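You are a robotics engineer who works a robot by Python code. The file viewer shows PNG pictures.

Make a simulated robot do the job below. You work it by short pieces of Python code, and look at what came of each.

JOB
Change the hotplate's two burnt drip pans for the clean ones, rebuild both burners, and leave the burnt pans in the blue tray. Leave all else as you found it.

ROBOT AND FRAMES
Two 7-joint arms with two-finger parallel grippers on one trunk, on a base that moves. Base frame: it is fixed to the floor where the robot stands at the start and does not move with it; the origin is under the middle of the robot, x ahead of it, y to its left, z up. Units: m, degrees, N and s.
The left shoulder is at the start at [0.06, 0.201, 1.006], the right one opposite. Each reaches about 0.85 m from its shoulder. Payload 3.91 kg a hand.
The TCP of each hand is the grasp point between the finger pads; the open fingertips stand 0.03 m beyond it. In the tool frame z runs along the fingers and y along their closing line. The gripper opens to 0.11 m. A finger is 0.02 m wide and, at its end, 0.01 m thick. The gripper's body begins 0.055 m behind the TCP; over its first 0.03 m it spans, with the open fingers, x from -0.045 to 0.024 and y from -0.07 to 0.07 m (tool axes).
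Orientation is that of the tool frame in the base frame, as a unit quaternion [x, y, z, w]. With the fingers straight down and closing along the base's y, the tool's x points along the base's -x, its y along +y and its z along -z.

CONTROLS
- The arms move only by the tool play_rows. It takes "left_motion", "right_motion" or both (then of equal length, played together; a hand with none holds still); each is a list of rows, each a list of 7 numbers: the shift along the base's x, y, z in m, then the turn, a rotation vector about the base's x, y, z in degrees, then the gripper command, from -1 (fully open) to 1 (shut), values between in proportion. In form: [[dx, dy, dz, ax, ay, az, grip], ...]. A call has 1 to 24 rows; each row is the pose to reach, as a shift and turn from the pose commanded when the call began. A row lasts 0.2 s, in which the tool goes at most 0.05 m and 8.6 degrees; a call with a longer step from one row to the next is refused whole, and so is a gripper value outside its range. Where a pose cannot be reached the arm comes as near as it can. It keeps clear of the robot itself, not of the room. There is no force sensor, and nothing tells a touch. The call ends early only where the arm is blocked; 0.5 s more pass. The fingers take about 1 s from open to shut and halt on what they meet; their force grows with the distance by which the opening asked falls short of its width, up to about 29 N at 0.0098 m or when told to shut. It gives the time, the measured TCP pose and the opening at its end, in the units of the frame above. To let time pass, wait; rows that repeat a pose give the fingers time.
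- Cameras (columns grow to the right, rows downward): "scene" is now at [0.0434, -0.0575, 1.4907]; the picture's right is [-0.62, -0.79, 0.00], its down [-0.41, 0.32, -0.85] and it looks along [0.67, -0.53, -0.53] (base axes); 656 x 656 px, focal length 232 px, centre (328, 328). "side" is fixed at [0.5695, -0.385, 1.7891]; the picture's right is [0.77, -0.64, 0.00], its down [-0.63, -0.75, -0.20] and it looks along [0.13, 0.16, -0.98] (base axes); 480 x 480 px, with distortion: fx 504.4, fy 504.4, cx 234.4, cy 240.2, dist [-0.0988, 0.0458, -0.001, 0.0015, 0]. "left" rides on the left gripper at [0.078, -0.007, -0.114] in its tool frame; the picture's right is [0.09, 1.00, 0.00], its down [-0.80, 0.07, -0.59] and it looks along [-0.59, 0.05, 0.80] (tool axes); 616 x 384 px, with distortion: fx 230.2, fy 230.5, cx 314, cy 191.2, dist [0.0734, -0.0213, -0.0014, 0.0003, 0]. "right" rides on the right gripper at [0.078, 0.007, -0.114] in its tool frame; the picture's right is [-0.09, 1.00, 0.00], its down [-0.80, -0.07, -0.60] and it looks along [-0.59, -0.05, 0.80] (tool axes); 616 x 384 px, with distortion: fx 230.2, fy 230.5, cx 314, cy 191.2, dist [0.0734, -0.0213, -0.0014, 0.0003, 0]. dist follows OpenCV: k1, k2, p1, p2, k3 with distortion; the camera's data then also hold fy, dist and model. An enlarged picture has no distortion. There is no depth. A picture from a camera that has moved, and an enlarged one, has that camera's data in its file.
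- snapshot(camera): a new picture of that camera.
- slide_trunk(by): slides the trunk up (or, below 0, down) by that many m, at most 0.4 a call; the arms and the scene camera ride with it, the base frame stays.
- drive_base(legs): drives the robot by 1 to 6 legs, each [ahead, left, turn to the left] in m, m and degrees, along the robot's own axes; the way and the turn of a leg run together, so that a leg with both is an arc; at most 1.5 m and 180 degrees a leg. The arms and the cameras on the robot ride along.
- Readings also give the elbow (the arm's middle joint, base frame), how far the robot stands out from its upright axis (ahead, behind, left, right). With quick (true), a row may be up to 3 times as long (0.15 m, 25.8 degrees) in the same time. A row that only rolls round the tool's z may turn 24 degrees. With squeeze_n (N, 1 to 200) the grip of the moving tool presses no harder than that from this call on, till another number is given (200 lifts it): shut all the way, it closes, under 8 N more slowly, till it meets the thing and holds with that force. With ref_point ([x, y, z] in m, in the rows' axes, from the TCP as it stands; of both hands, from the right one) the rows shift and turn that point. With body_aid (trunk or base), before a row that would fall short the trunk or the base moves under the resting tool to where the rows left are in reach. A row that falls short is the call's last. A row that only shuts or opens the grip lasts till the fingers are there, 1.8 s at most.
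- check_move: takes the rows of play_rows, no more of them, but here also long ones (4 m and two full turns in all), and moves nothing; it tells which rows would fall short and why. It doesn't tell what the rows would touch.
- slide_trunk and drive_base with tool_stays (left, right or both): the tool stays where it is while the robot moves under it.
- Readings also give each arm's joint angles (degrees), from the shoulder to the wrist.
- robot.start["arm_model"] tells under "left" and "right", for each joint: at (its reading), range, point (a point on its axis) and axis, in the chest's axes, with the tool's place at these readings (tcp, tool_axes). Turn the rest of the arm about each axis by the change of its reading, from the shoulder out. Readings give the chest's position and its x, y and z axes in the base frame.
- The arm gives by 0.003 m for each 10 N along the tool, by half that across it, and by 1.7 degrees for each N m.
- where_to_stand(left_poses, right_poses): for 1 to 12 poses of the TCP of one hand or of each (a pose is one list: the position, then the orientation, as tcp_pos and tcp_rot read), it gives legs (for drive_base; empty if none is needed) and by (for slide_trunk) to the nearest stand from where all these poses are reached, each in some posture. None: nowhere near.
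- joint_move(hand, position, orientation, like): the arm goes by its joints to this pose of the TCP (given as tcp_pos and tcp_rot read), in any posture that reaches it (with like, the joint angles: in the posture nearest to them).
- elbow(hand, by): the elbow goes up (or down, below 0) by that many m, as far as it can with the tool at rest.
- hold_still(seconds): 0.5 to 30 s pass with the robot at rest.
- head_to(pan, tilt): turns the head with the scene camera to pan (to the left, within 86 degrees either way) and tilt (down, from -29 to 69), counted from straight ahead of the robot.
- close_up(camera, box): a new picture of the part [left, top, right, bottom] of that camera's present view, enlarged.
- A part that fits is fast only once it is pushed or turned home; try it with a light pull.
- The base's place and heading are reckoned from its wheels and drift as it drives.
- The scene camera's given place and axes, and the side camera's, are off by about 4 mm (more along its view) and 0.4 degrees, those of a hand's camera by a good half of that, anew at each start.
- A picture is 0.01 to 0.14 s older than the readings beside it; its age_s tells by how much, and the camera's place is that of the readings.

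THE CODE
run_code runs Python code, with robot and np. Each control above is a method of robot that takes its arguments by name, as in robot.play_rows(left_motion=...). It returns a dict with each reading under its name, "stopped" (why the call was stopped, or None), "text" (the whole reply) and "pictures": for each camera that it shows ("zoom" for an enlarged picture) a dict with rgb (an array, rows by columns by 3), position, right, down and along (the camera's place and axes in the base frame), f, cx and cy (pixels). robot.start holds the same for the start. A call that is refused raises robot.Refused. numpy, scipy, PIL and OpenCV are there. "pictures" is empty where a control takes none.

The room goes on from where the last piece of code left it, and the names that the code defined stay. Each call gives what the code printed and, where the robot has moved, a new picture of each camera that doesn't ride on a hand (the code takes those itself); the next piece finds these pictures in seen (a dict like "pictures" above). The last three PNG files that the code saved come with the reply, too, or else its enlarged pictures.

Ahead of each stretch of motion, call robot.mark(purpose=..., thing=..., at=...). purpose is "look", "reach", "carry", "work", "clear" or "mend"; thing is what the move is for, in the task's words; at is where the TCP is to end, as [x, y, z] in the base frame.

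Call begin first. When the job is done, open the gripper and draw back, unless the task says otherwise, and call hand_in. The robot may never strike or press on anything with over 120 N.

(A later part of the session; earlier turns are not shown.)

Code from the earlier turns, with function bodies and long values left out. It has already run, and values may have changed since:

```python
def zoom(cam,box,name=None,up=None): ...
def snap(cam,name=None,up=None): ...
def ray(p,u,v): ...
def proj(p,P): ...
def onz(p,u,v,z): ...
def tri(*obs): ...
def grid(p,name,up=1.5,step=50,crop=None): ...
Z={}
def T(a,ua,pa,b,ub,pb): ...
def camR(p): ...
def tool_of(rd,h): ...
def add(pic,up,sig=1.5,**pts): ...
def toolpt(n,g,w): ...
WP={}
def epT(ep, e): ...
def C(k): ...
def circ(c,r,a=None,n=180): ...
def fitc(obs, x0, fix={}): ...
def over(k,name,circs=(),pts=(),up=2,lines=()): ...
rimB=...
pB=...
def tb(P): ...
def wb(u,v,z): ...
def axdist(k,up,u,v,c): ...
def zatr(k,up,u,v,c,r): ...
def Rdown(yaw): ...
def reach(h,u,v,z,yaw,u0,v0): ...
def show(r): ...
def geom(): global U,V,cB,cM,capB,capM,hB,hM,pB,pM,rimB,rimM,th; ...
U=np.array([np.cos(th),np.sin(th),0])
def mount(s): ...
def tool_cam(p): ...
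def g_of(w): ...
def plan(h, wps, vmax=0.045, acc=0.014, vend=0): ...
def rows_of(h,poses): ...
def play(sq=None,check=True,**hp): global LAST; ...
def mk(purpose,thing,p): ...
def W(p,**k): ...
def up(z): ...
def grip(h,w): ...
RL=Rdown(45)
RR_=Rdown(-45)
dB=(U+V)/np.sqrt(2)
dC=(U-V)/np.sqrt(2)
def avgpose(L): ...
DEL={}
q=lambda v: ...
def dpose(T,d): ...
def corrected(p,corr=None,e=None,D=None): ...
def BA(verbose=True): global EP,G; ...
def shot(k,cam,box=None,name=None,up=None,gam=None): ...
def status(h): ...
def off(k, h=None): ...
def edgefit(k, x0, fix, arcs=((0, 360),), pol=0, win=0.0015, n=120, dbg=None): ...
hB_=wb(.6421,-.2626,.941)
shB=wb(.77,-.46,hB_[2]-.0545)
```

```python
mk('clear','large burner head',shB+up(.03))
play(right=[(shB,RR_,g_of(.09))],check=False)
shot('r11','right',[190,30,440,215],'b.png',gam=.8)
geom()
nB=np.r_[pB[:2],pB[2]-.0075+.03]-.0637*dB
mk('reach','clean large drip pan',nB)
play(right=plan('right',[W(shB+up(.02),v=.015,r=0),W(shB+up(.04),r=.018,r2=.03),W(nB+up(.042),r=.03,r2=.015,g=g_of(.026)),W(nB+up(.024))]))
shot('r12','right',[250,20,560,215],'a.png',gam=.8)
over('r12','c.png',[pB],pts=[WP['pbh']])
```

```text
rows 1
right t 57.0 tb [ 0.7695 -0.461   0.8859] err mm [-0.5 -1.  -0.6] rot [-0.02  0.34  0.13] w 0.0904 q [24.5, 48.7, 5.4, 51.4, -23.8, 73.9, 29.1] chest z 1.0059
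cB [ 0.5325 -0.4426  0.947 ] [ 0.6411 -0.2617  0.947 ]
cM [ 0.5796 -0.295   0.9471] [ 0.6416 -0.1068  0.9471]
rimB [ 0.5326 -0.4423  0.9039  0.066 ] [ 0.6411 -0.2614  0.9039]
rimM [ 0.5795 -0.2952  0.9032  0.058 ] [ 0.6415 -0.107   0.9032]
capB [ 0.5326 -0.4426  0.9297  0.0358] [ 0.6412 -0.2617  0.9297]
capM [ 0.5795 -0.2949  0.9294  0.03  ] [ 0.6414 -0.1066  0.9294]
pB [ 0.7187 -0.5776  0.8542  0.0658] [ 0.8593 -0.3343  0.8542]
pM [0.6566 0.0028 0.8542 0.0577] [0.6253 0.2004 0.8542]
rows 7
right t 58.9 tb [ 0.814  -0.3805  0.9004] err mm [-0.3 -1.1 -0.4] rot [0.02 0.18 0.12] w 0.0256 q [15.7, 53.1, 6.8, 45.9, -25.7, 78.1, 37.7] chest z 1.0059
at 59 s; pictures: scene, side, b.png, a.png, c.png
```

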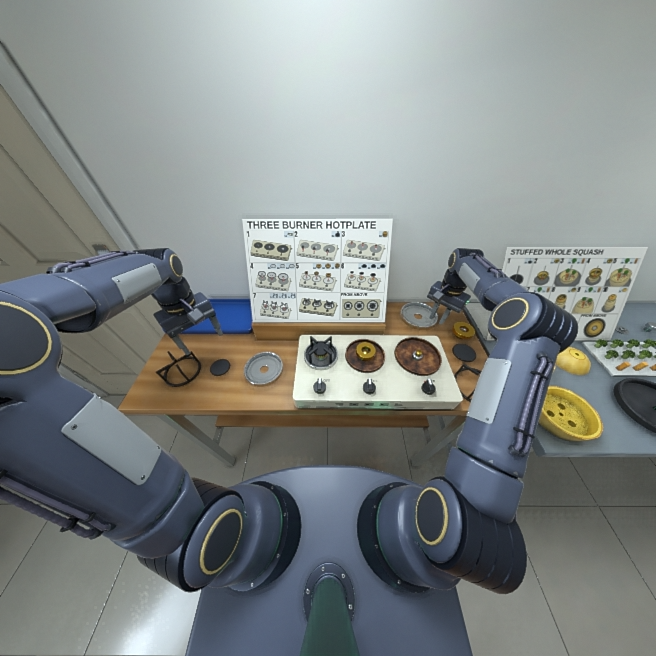

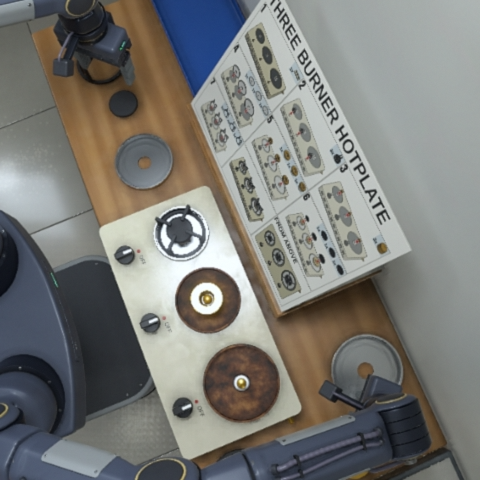

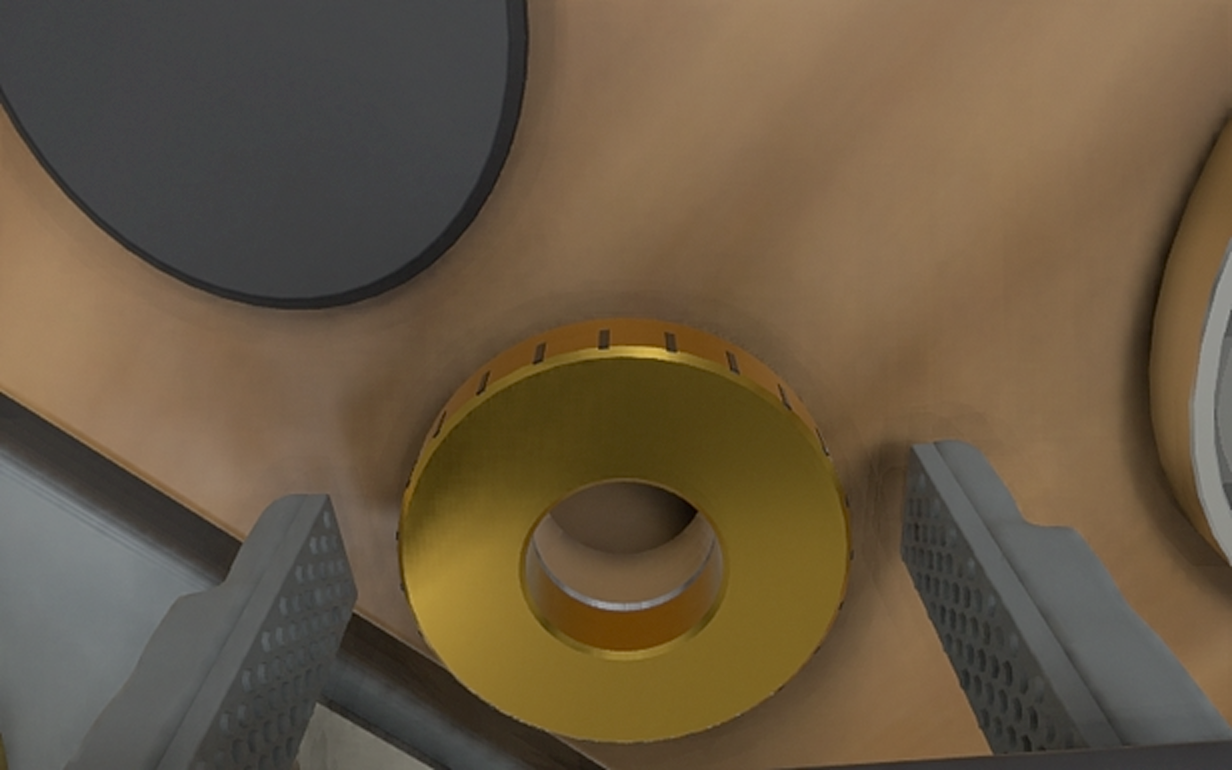

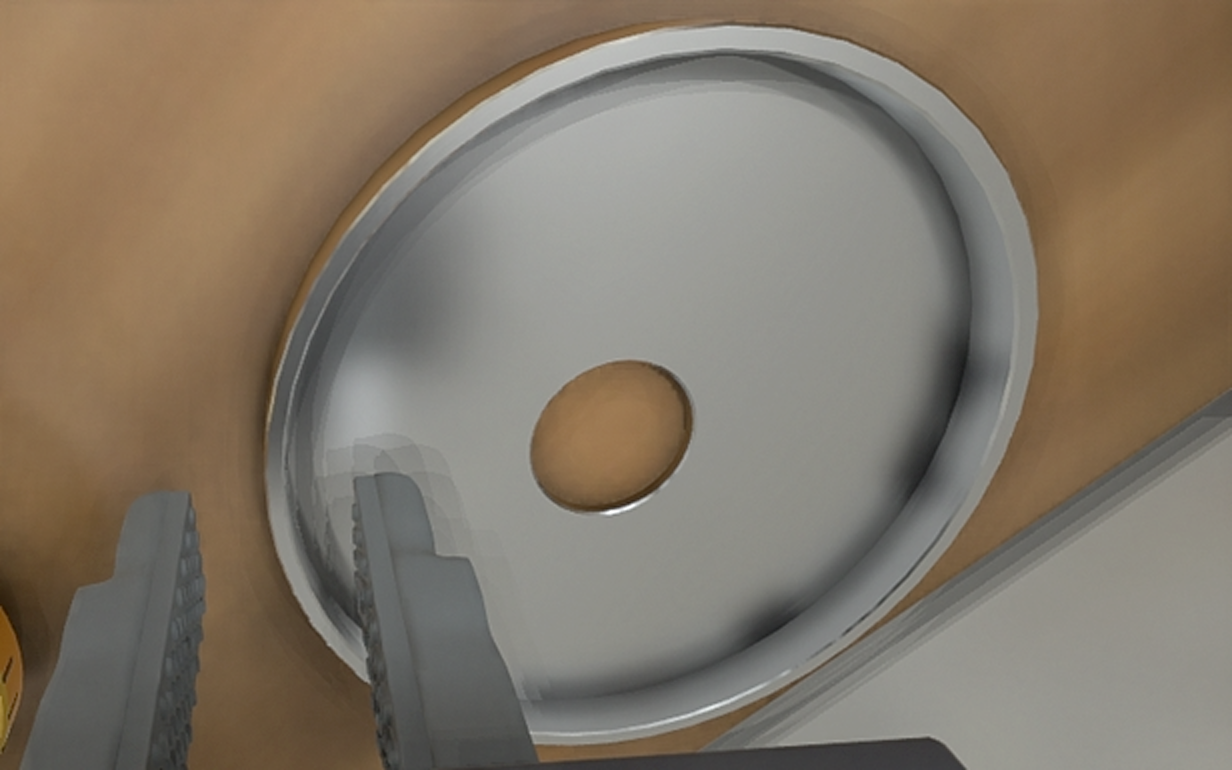

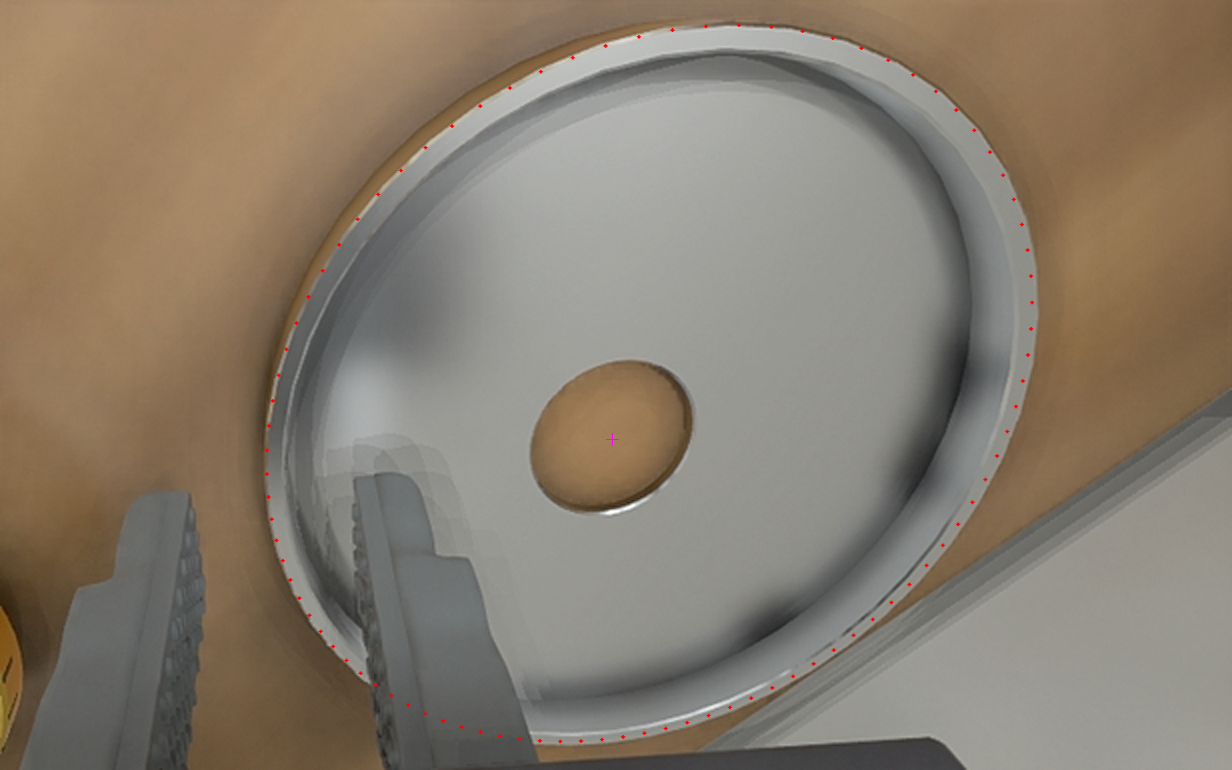

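```python
bB=np.r_[rimB[:2],.9035-.0075+.03]-.0638*dC
mk('reach','large burnt drip pan',bB)
play(left=plan('left',[W(np.r_[bB[:2],1.0],r=.09,r2=.04,g=g_of(.026)),W(bB+up(.024))]),sq=200)
shot('l10','left',[60,20,370,215],'a.png',gam=.8)
over('l10','c.png',[rimB],pts=[WP['jetB']])
```

```text
rows 16
left t 63.2 tb [ 0.5949 -0.216   0.9529] err mm [-1.1  0.2  2.9] rot [-0.22  0.1   0.07] w 0.0259 q [-57.1, 60.8, -10.3, 61.4, -3.5, 73.6, 97.3] chest z 1.0047
at 63 s; pictures: scene, side, a.png, c.png
```

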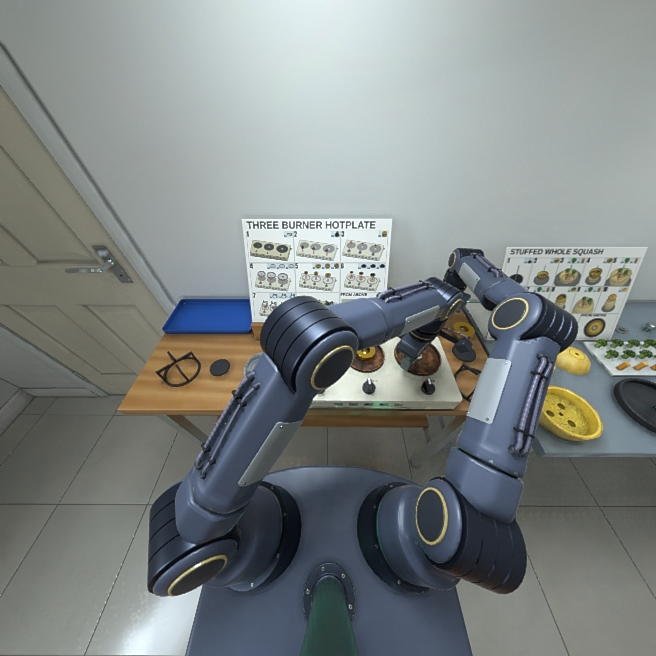

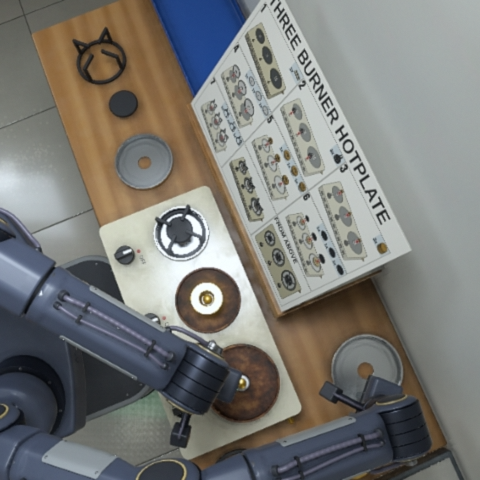

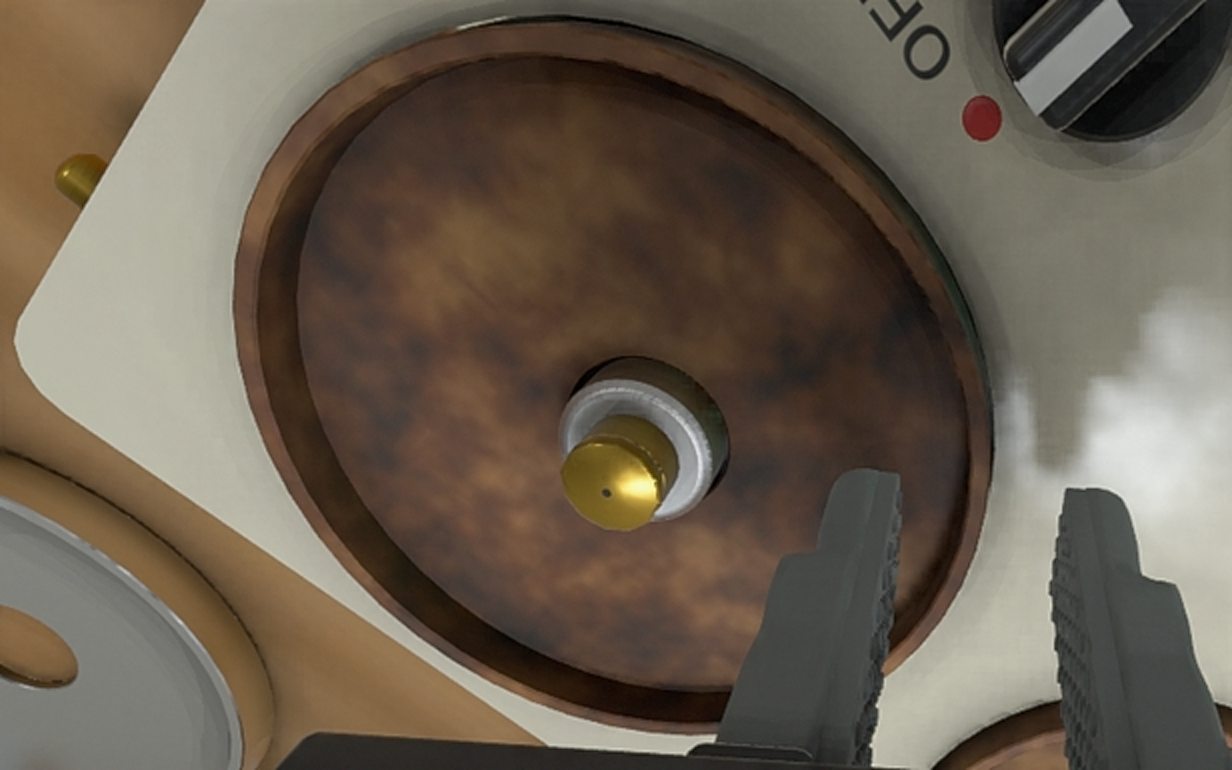

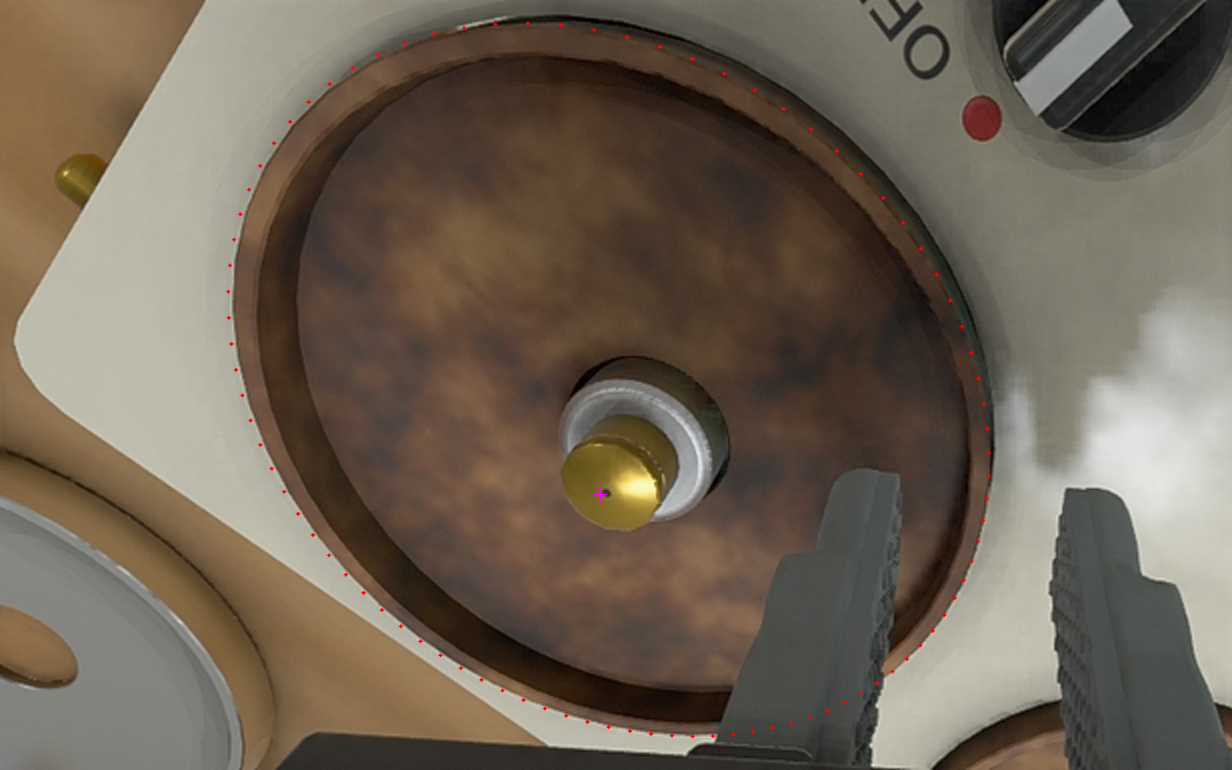

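```python
add('l10',2,dotB=(982,118),jetB=(607,492.5),kBn=(1123,13),kBf=(1028,99))
c,e=fitc([('l10',2,[(234,300),(560,21),(991,440),(700,733),(400,622),(300,112)])],rimB,{3:.0659}); print(c,e,tb(c),off('l10'))
bB=np.r_[bB[:2]+.0005*U[:2],.9252]
mk('reach','large burnt drip pan',bB)
play(left=plan('left',[W(bB,v=.01)])+[(bB,RL,1.)])
shot('bB_held0','left',[60,20,370,215],'a.png',gam=.8)
```

```text
[ 0.5319 -0.4421  0.9036  0.0659] [-0.27  0.07  0.02 -0.16  0.4   0.01] [ 0.6403 -0.2614  0.9036] [ 0.0006 -0.0004 -0.0019]
rows 4
left t 64.9 tb [ 0.5969 -0.2159  0.9277] err mm [0.5 0.3 2.5] rot [-0.17  0.19  0.07] w 0.0025 q [-56.6, 62.3, -10.4, 63.4, -3.5, 70.1, 97.2] chest z 1.0047
at 65 s; pictures: scene, side, a.png
```

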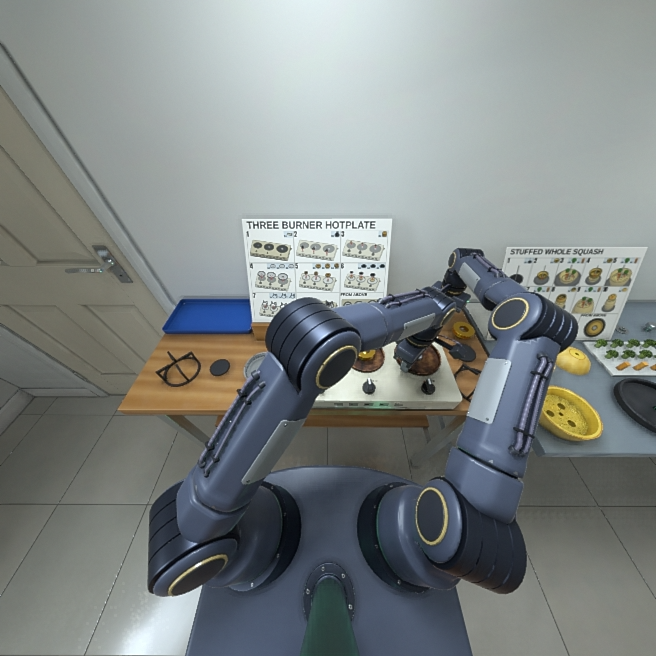

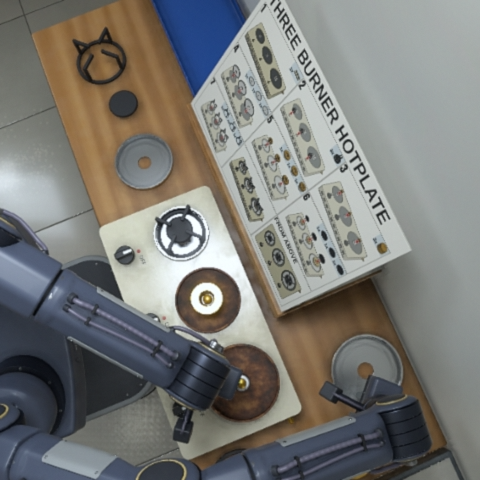

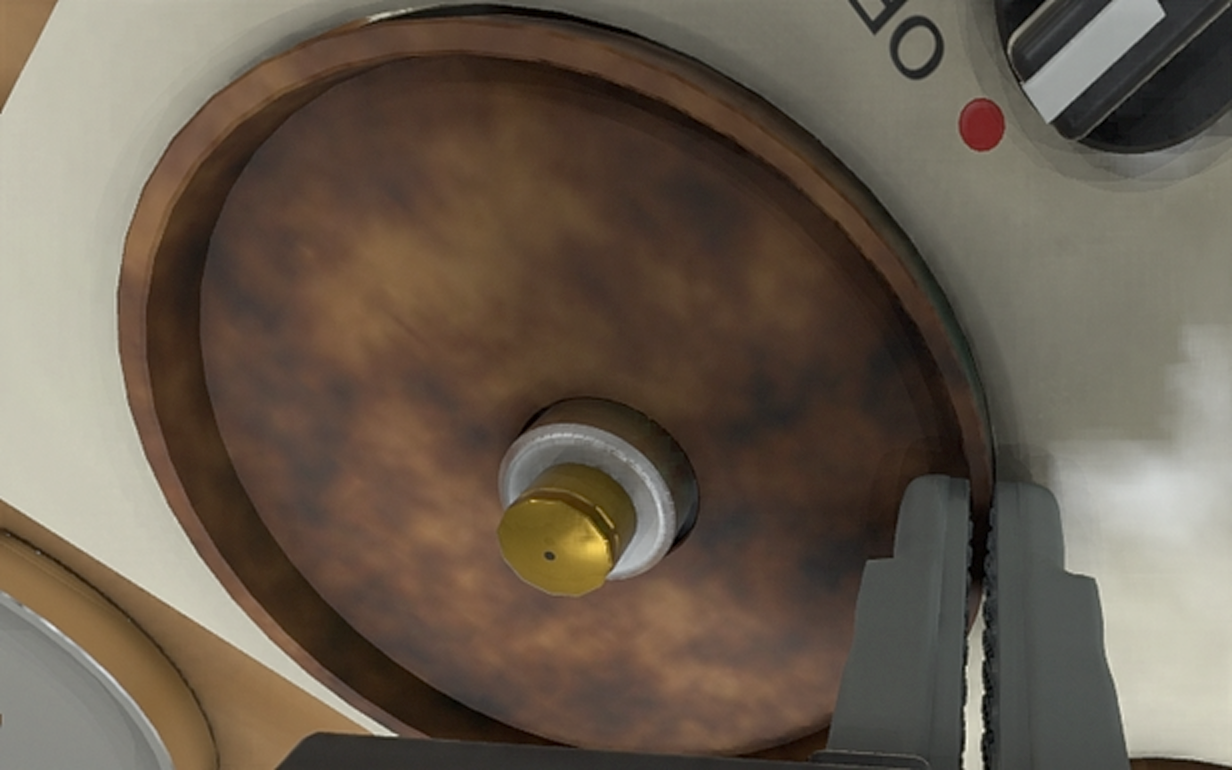

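```python
tB=wb(.85,.485,.88)-.0638*dC
mk('carry','large burnt drip pan',tB)
play(left=plan('left',[W(bB+up(.02),v=.008,r=0),W(bB+up(.04),v=.015)]))
shot('l11','left',[60,20,370,215],'a.png',gam=.8)
```

```text
rows 5
left t 66.3 tb [ 0.5964 -0.2156  0.9657] err mm [-0.1  0.6  0.5] rot [-0.01  0.   -0.06] w 0.0023 q [-57.4, 60.3, -10.5, 59.9, -3.6, 75.8, 97.2] chest z 1.0047
at 66 s; pictures: scene, side, a.png
```

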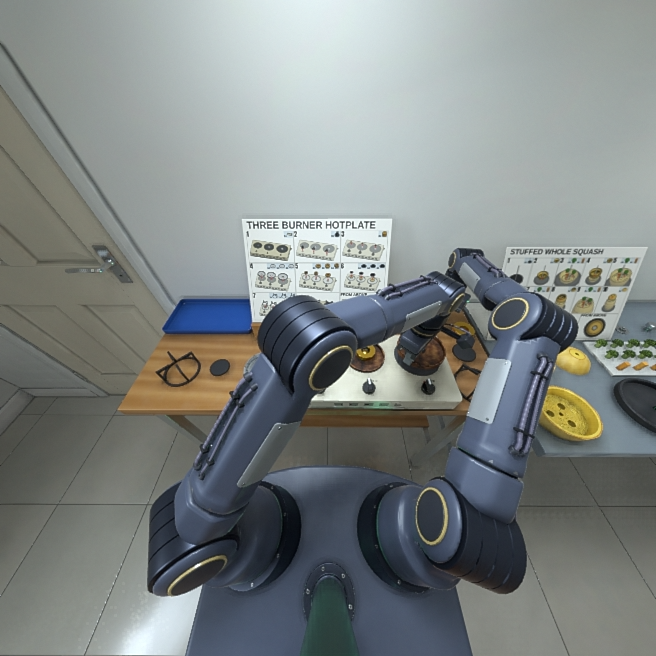

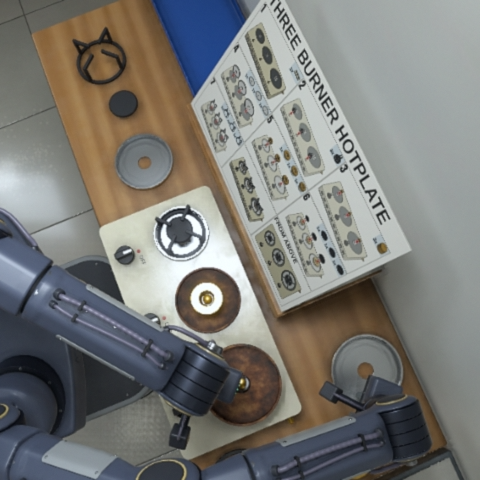

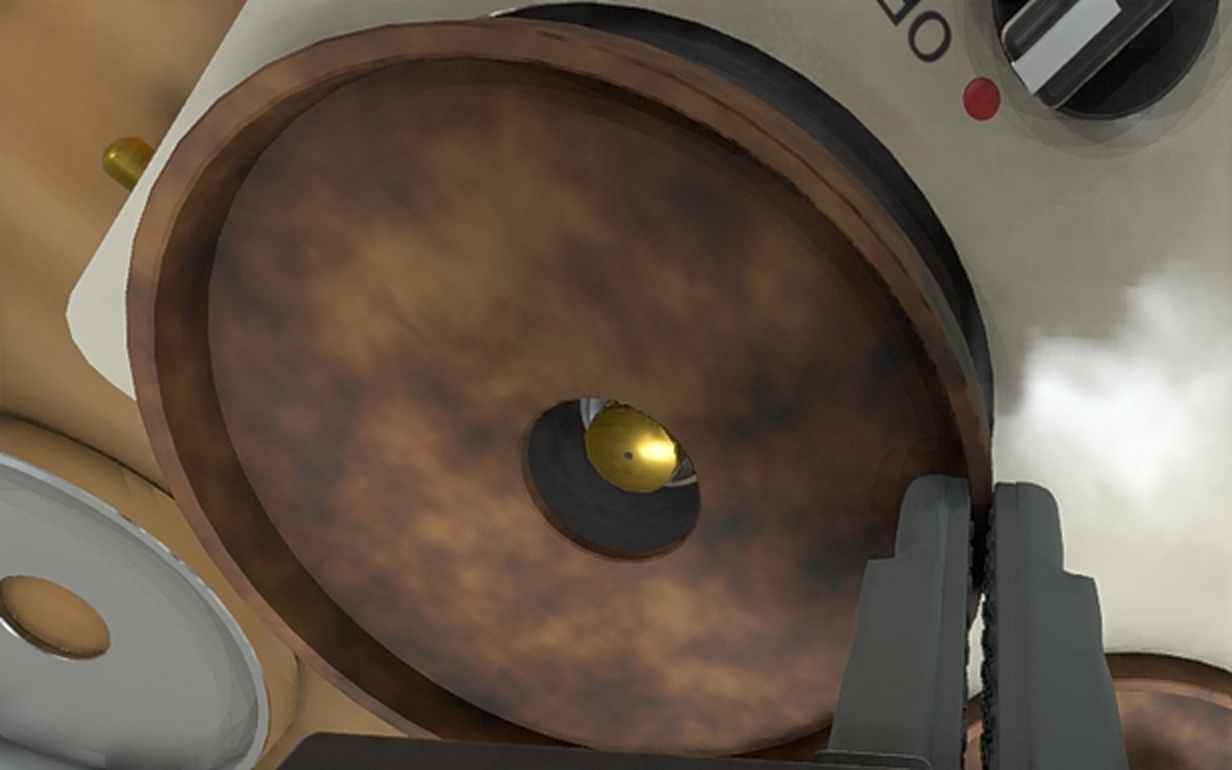

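```python
for z in(.86,.863,.866):
    print(z,[ (n,tb(onz(C('sc_tray'),u/1.5,v/1.5,z))[:2]) for n,(u,v) in dict(back=(500,347),front=(500,626),left=(120,458),right=(820,598)).items()])
print('front foot',tb(onz(C('sc_tray'),500/1.5,660/1.5,.8405)),'right foot',tb(onz(C('sc_tray'),833/1.5,635/1.5,.8405)),'floor back',tb(onz(C('sc_tray'),500/1.5,388/1.5,.844)),'floor corner',tb(onz(C('sc_tray'),222/1.5,392/1.5,.844)))
print('board', tb(onz(C('sc_tray'),833/1.5,555/1.5,.925)))
```

```text
0.86 [('back', array([0.9368, 0.4474])), ('front', array([0.7728, 0.3933])), ('left', array([0.8658, 0.5835])), ('right', array([0.788 , 0.2722]))]
0.863 [('back', array([0.9334, 0.4451])), ('front', array([0.7701, 0.3913])), ('left', array([0.8627, 0.5806])), ('right', array([0.7852, 0.2708]))]
0.866 [('back', array([0.9299, 0.4429])), ('front', array([0.7675, 0.3893])), ('left', array([0.8596, 0.5777])), ('right', array([0.7825, 0.2695]))]
front foot [0.772  0.4001 0.8405] right foot [0.7857 0.2713 0.8405] floor back [0.9277 0.4501 0.844 ] floor corner [0.9246 0.5727 0.844 ]
board [0.7498 0.2429 0.925 ]
at 66 s; pictures: none, as the robot has not moved
```

```python
tB=wb(.849,.49,.8805)-.0638*dC
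mk('carry','large burnt drip pan',tB)
play(left=plan('left',[W(np.r_[bB[:2],1.015],r=.04,r2=.05),W(wb(.615,.46,1.0),r=.13,r2=.1),W(tB+up(.075),r=.05,r2=.035),W(tB+up(.02),r=0),W(tB,v=.007)]))
shot('l12','left',[60,20,370,215],'a.png',gam=.8)
shot('sd_eB','side',[195,337,285,427],'b.png',gam=.7)
shot('t','scene',[160,280,270,350],'c.png',gam=.8)
```

```text
NOT PLAYED left hand would fall short: row 20, 21, 22, 23 (row 20: joint 4 at its end (1 is at the shoulder); short by 0.015 m and 0.0 degrees; the last pose is in reach with the trunk moved by 0.05 m; with body_aid the robot looks for a place from which the rows are in reach)
Traceback (most recent call last):
  File "code48", line 4, in <module>
    play(left=plan('left',[W(np.r_[bB[:2],1.015],r=.04,r2=.05),W(wb(.615,.46,1.0),r=.13,r2=.1),W(tB+up(.075),r=.05,r2=.035),W(tB+up(.02),r=0),W(tB,v=.007)]))
    ~~~~^^^^^^^^^^^^^^^^^^^^^^^^^^^^^^^^^^^^^^^^^^^^^^^^^^^^^^^^^^^^^^^^^^^^^^^^^^^^^^^^^^^^^^^^^^^^^^^^^^^^^^^^^^^^^^^^^^^^^^^^^^^^^^^^^^^^^^^^^^^^^^^^^^^^^
  File "code20", line 39, in play
    if 'every row is in reach' not in c['text']: print('NOT PLAYED',c['text']); raise RuntimeError('reach')
                                                                                ^^^^^^^^^^^^^^^^^^^^^^^^^^^
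RuntimeError: reach
at 66 s; pictures: scene, side
```

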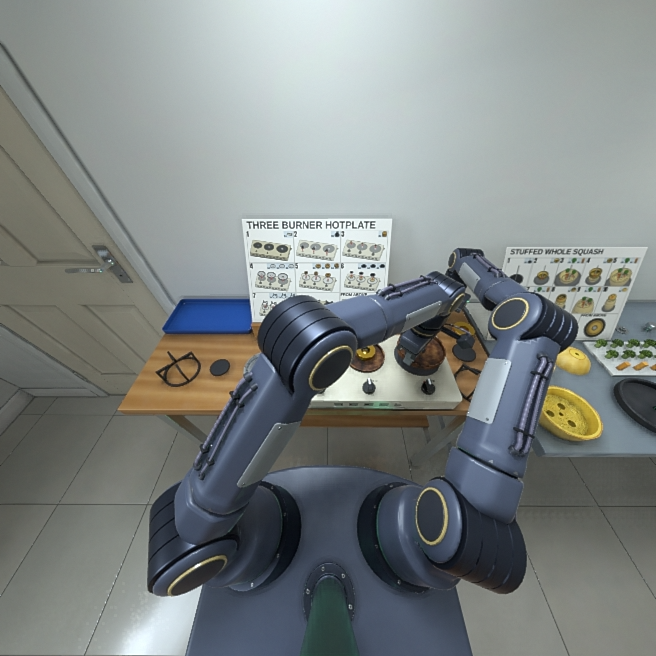

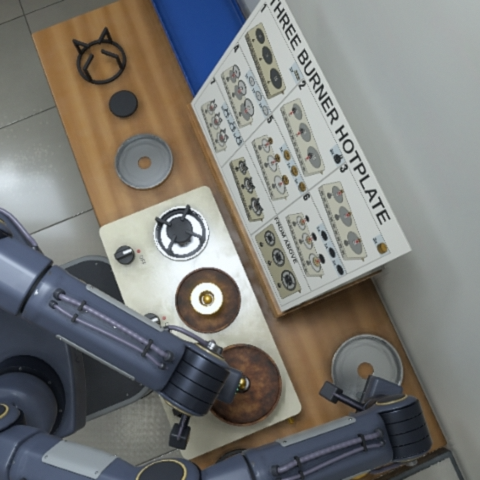

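```python
RT=Rdown(135)
tB=wb(.849,.49,.8805)-.0638*dB
mk('carry','large burnt drip pan',tB)
play(left=plan('left',[W(np.r_[bB[:2],1.015],r=.04,r2=.05),W(wb(.60,.37,1.01),R=Rdown(112),r=.1,r2=.1),W(tB+up(.08),R=RT,r=.04,r2=.035),W(tB+up(.02),r=0),W(tB,v=.007)]))
shot('l12','left',[60,20,370,215],'a.png',gam=.8)
shot('sd_eB','side',[195,337,285,427],'b.png',gam=.7)
shot('t','scene',[160,280,270,350],'c.png',gam=.8)
```

```text
rows 25
left t 72.7 tb [0.8016 0.4474 0.8821] err mm [-2.3  2.5  1.6] rot [-0.01 -0.09 -0.26] w 0.0023 q [7.8, 58.2, -38.1, 41.4, 14.4, 76.7, 105.3] chest z 1.006
at 73 s; pictures: scene, side, a.png, b.png, c.png
```

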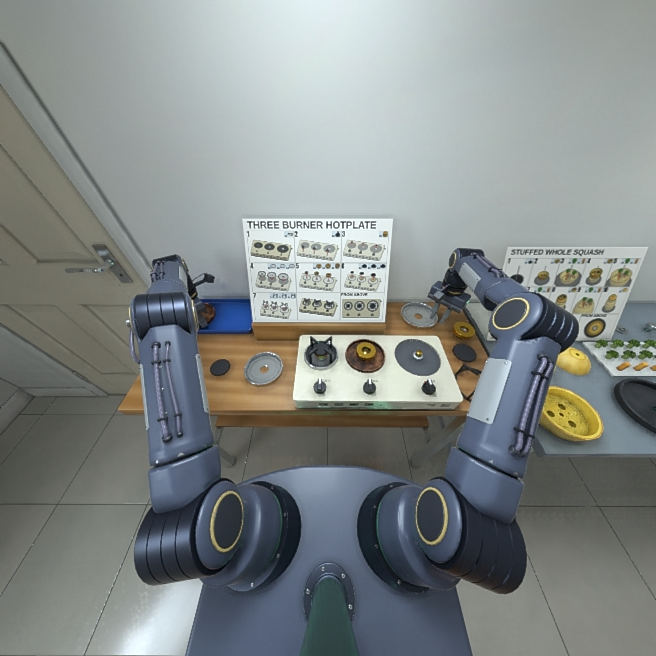

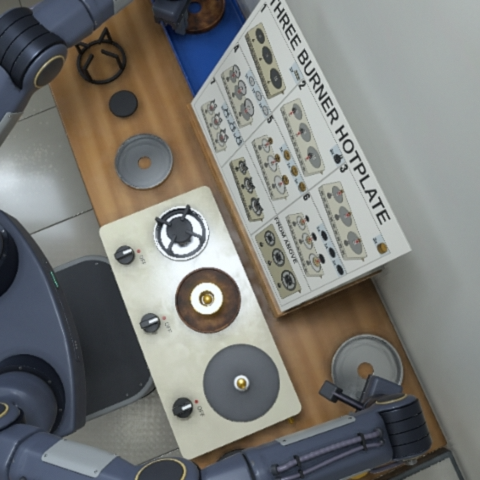

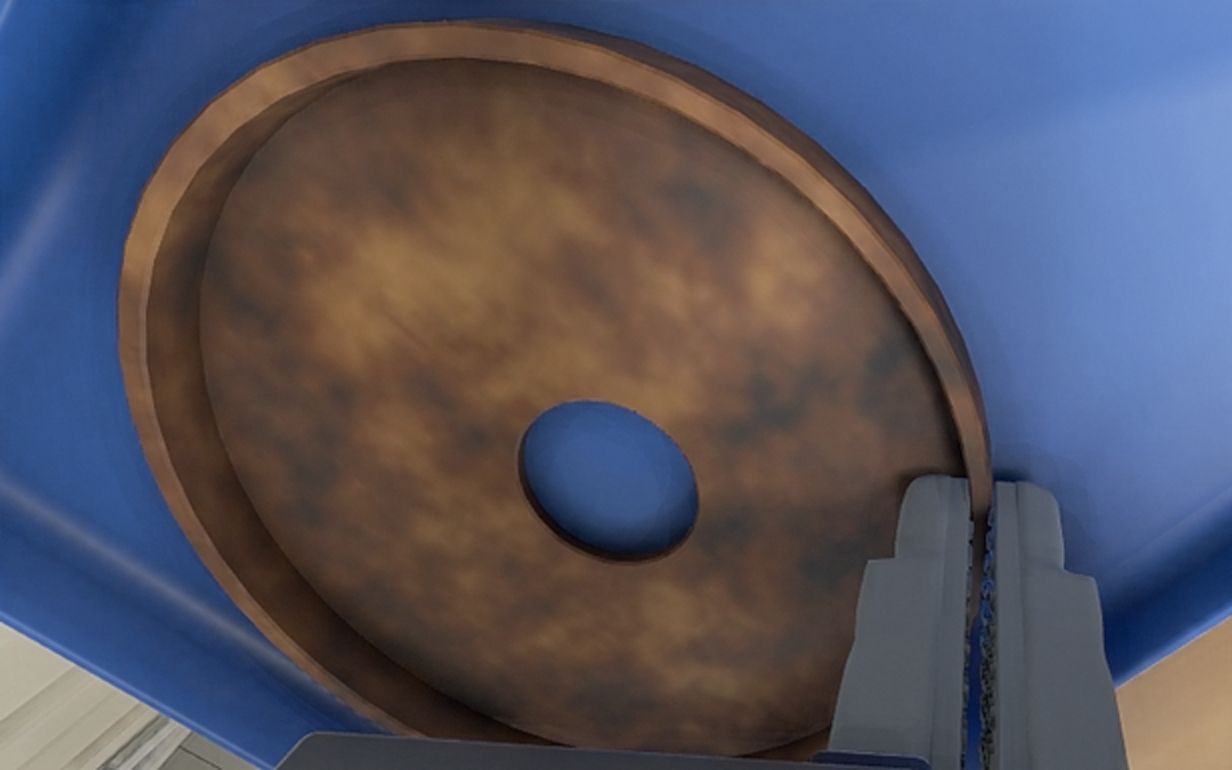

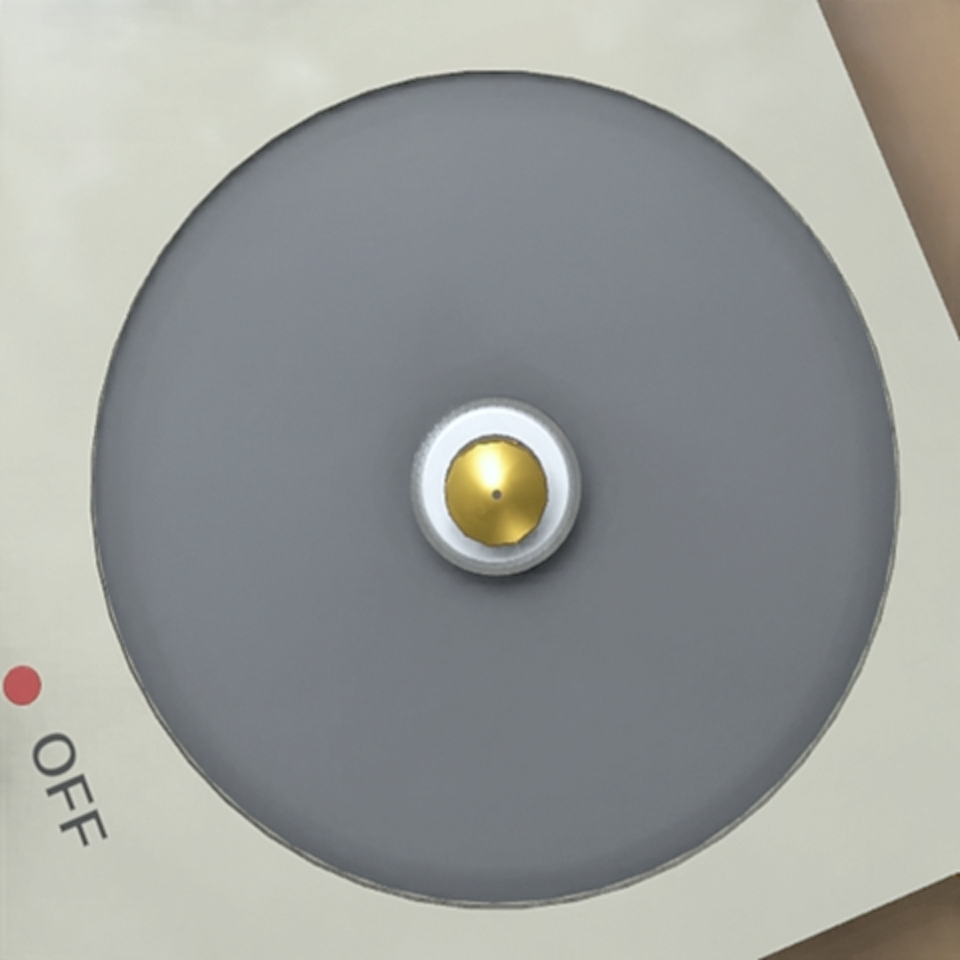

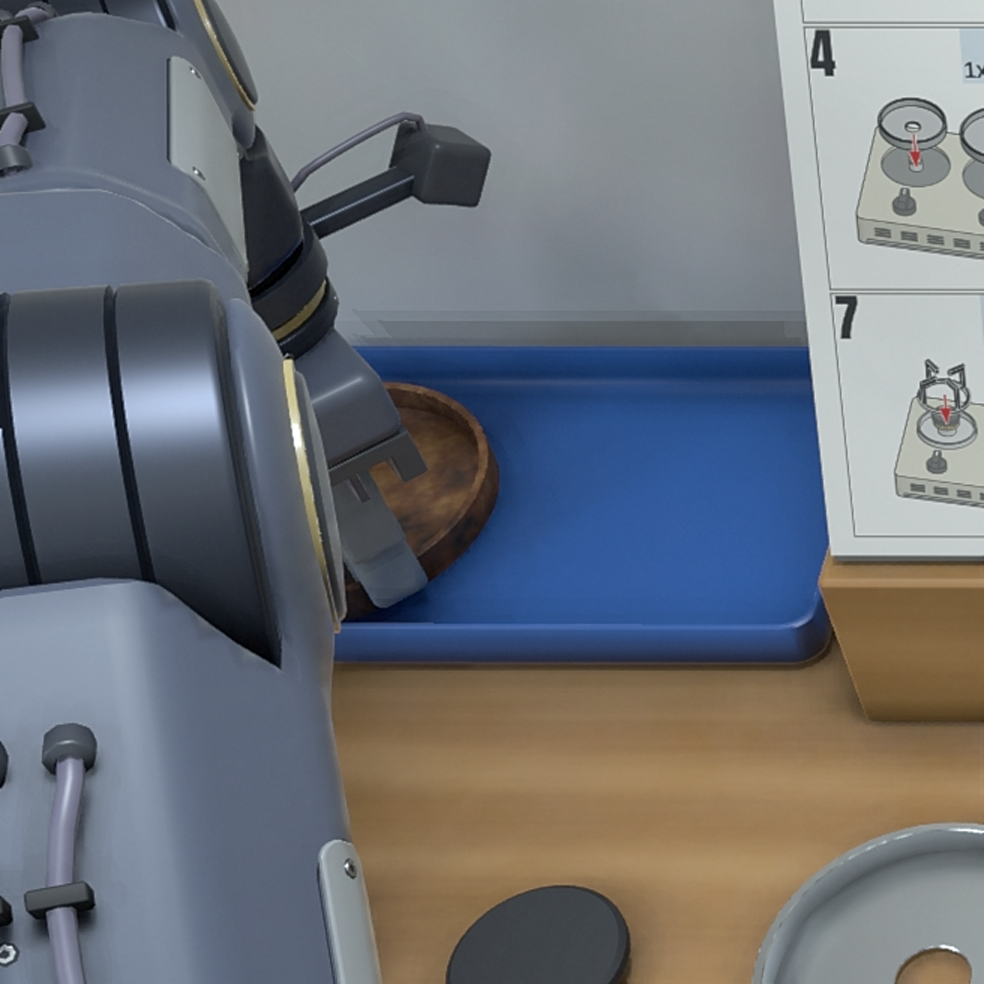

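```python
wL=wb(.62,.30,1.005)
mk('clear','large burnt drip pan',wL)
play(left=[(tB,RT,g_of(.022))]+plan('left',[W(tB,g=g_of(.022),r=0),W(tB+up(.02),v=.015,r=0),W(tB+up(.075),r=.04,r2=.06),W(wL,R=RL,g=g_of(.026))]))
c,e=fitc([('r12',2,[(264,460),(1039,300),(730,22),(580,744),(915,74),(900,600)])],pB,{3:.0659}); print(c,e,tb(c),off('r12'))
add('r12',2,pbh=(612,437))
nB=np.r_[(c[:2]+pB[:2])/2+off('r12')[:2],.8760]-.0640*dB
mk('reach','clean large drip pan',nB)
play(right=plan('right',[W(nB,v=.01)])+[(nB,RR_,1.)],sq=200)
shot('nB_held0','right',[250,20,560,215],'a.png',gam=.8)
```

```text
rows 18
left t 77.4 tb [0.6193 0.3004 1.0072] err mm [-0.7  0.4  2.2] rot [ 0.15 -0.   -0.02] w 0.0255 q [-21.2, 13.8, -29.7, 96.7, -14.1, 68.9, 42.2] chest z 1.0051
[ 0.7184 -0.5775  0.8555  0.0659] [ 0.1   0.23  0.02 -0.13 -0.32  0.03] [ 0.859  -0.3343  0.8555] [0.0004 0.0006 0.0002]
rows 4
right t 79.3 tb [ 0.8114 -0.3792  0.8761] err mm [-2.7 -0.4  0.1] rot [-0.    0.14  0.07] w 0.0027 q [16.4, 54.1, 6.4, 48.4, -25.7, 74.6, 38.3] chest z 1.0051
at 79 s; pictures: scene, side, a.png
```

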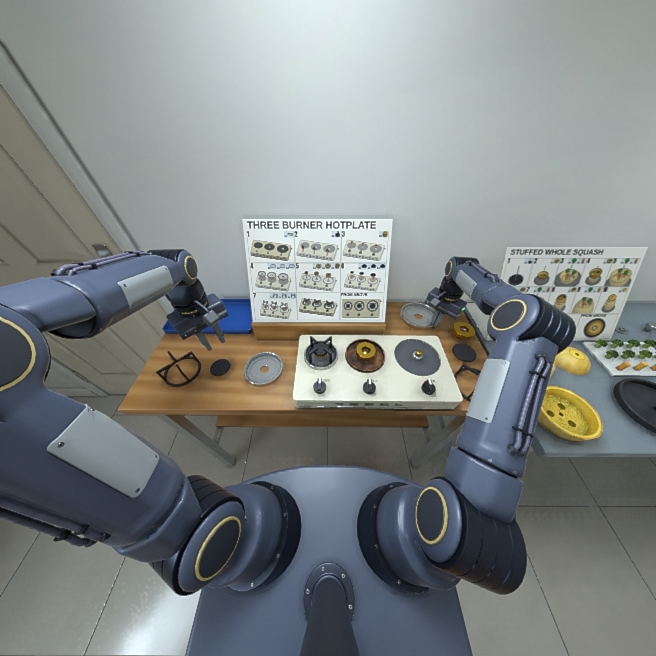

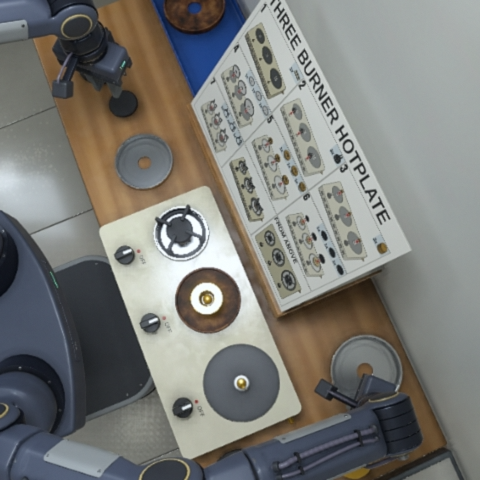

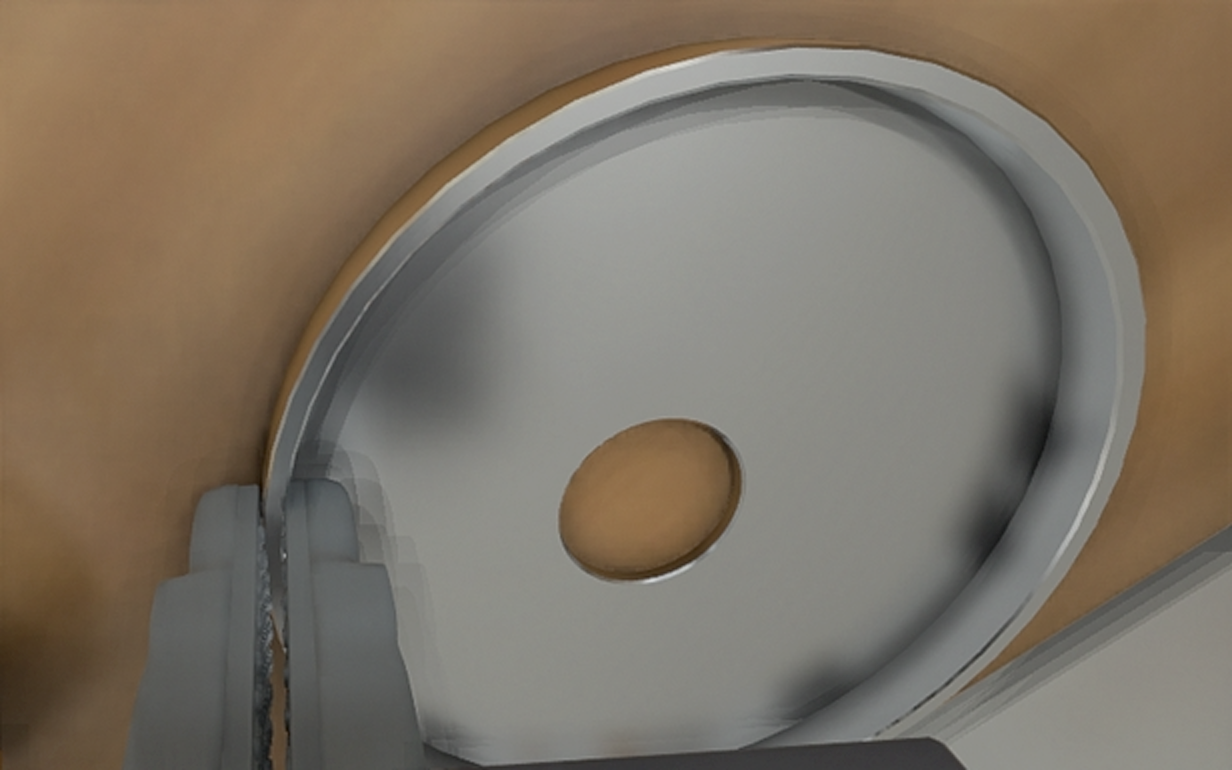

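```python
def intool(k,P):
    p=Z[k]; t,R=dpose(p['cmd'],DEL.get((p['cam'],p['stop']),np.zeros(6))); return R.T@(np.array(P[:3])-t)
c,e=fitc([('nB_held0',2,[(262,490),(1146,335),(800,46),(1060,132),(1055,585),(900,733),(520,137)])],pB,{3:.0659}); print(c,e,intool('nB_held0',c))
hh,e=fitc([('nB_held0',2,[(558,515),(746,480),(672,418),(635,584)])],[*pB[:2],.844,.0153],{2:c[2]-.0105}); print(hh,e,intool('nB_held0',hh))
oB=RR_@intool('nB_held0',c)
iB=np.r_[WP['jetB'][:2]-oB[:2]+.001*U[:2],.8761+.0495]
mk('carry','clean large drip pan',iB)
play(right=plan('right',[W(nB+up(.015),v=.012,r=0),W(np.r_[nB[:2],.985],r=.05,r2=.06),W(np.r_[iB[:2],.985],r=.04,r2=.018),W(iB+up(.04),r=0),W(iB+up(.021),v=.01)]))
shot('r13','right',[250,20,560,215],'a.png',gam=.8)
shot('r13b','right',[355,110,465,200],'b.png',gam=.8)
shot('t','side',[195,337,285,427],'c.png',gam=.8)
```

```text
[ 0.7172 -0.5776  0.8559  0.0659] [ 0.23  0.28 -0.08  0.17 -0.23 -0.03 -0.46] [-0.0009  0.0635  0.0201]
[ 0.7166 -0.577   0.8454  0.0153] [ 0.03  0.03 -0.03 -0.03] [-0.0001  0.0633  0.0306]
rows 13
right t 82.2 tb [ 0.5945 -0.3075  0.947 ] err mm [-1.9 -1.5  0.4] rot [-0.06  0.37  0.02] w 0.0027 q [11.8, 13.5, 4.8, 106.6, -24.6, 60.0, 50.2] chest z 1.0061
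at 82 s; pictures: scene, side, a.png, b.png, c.png
```

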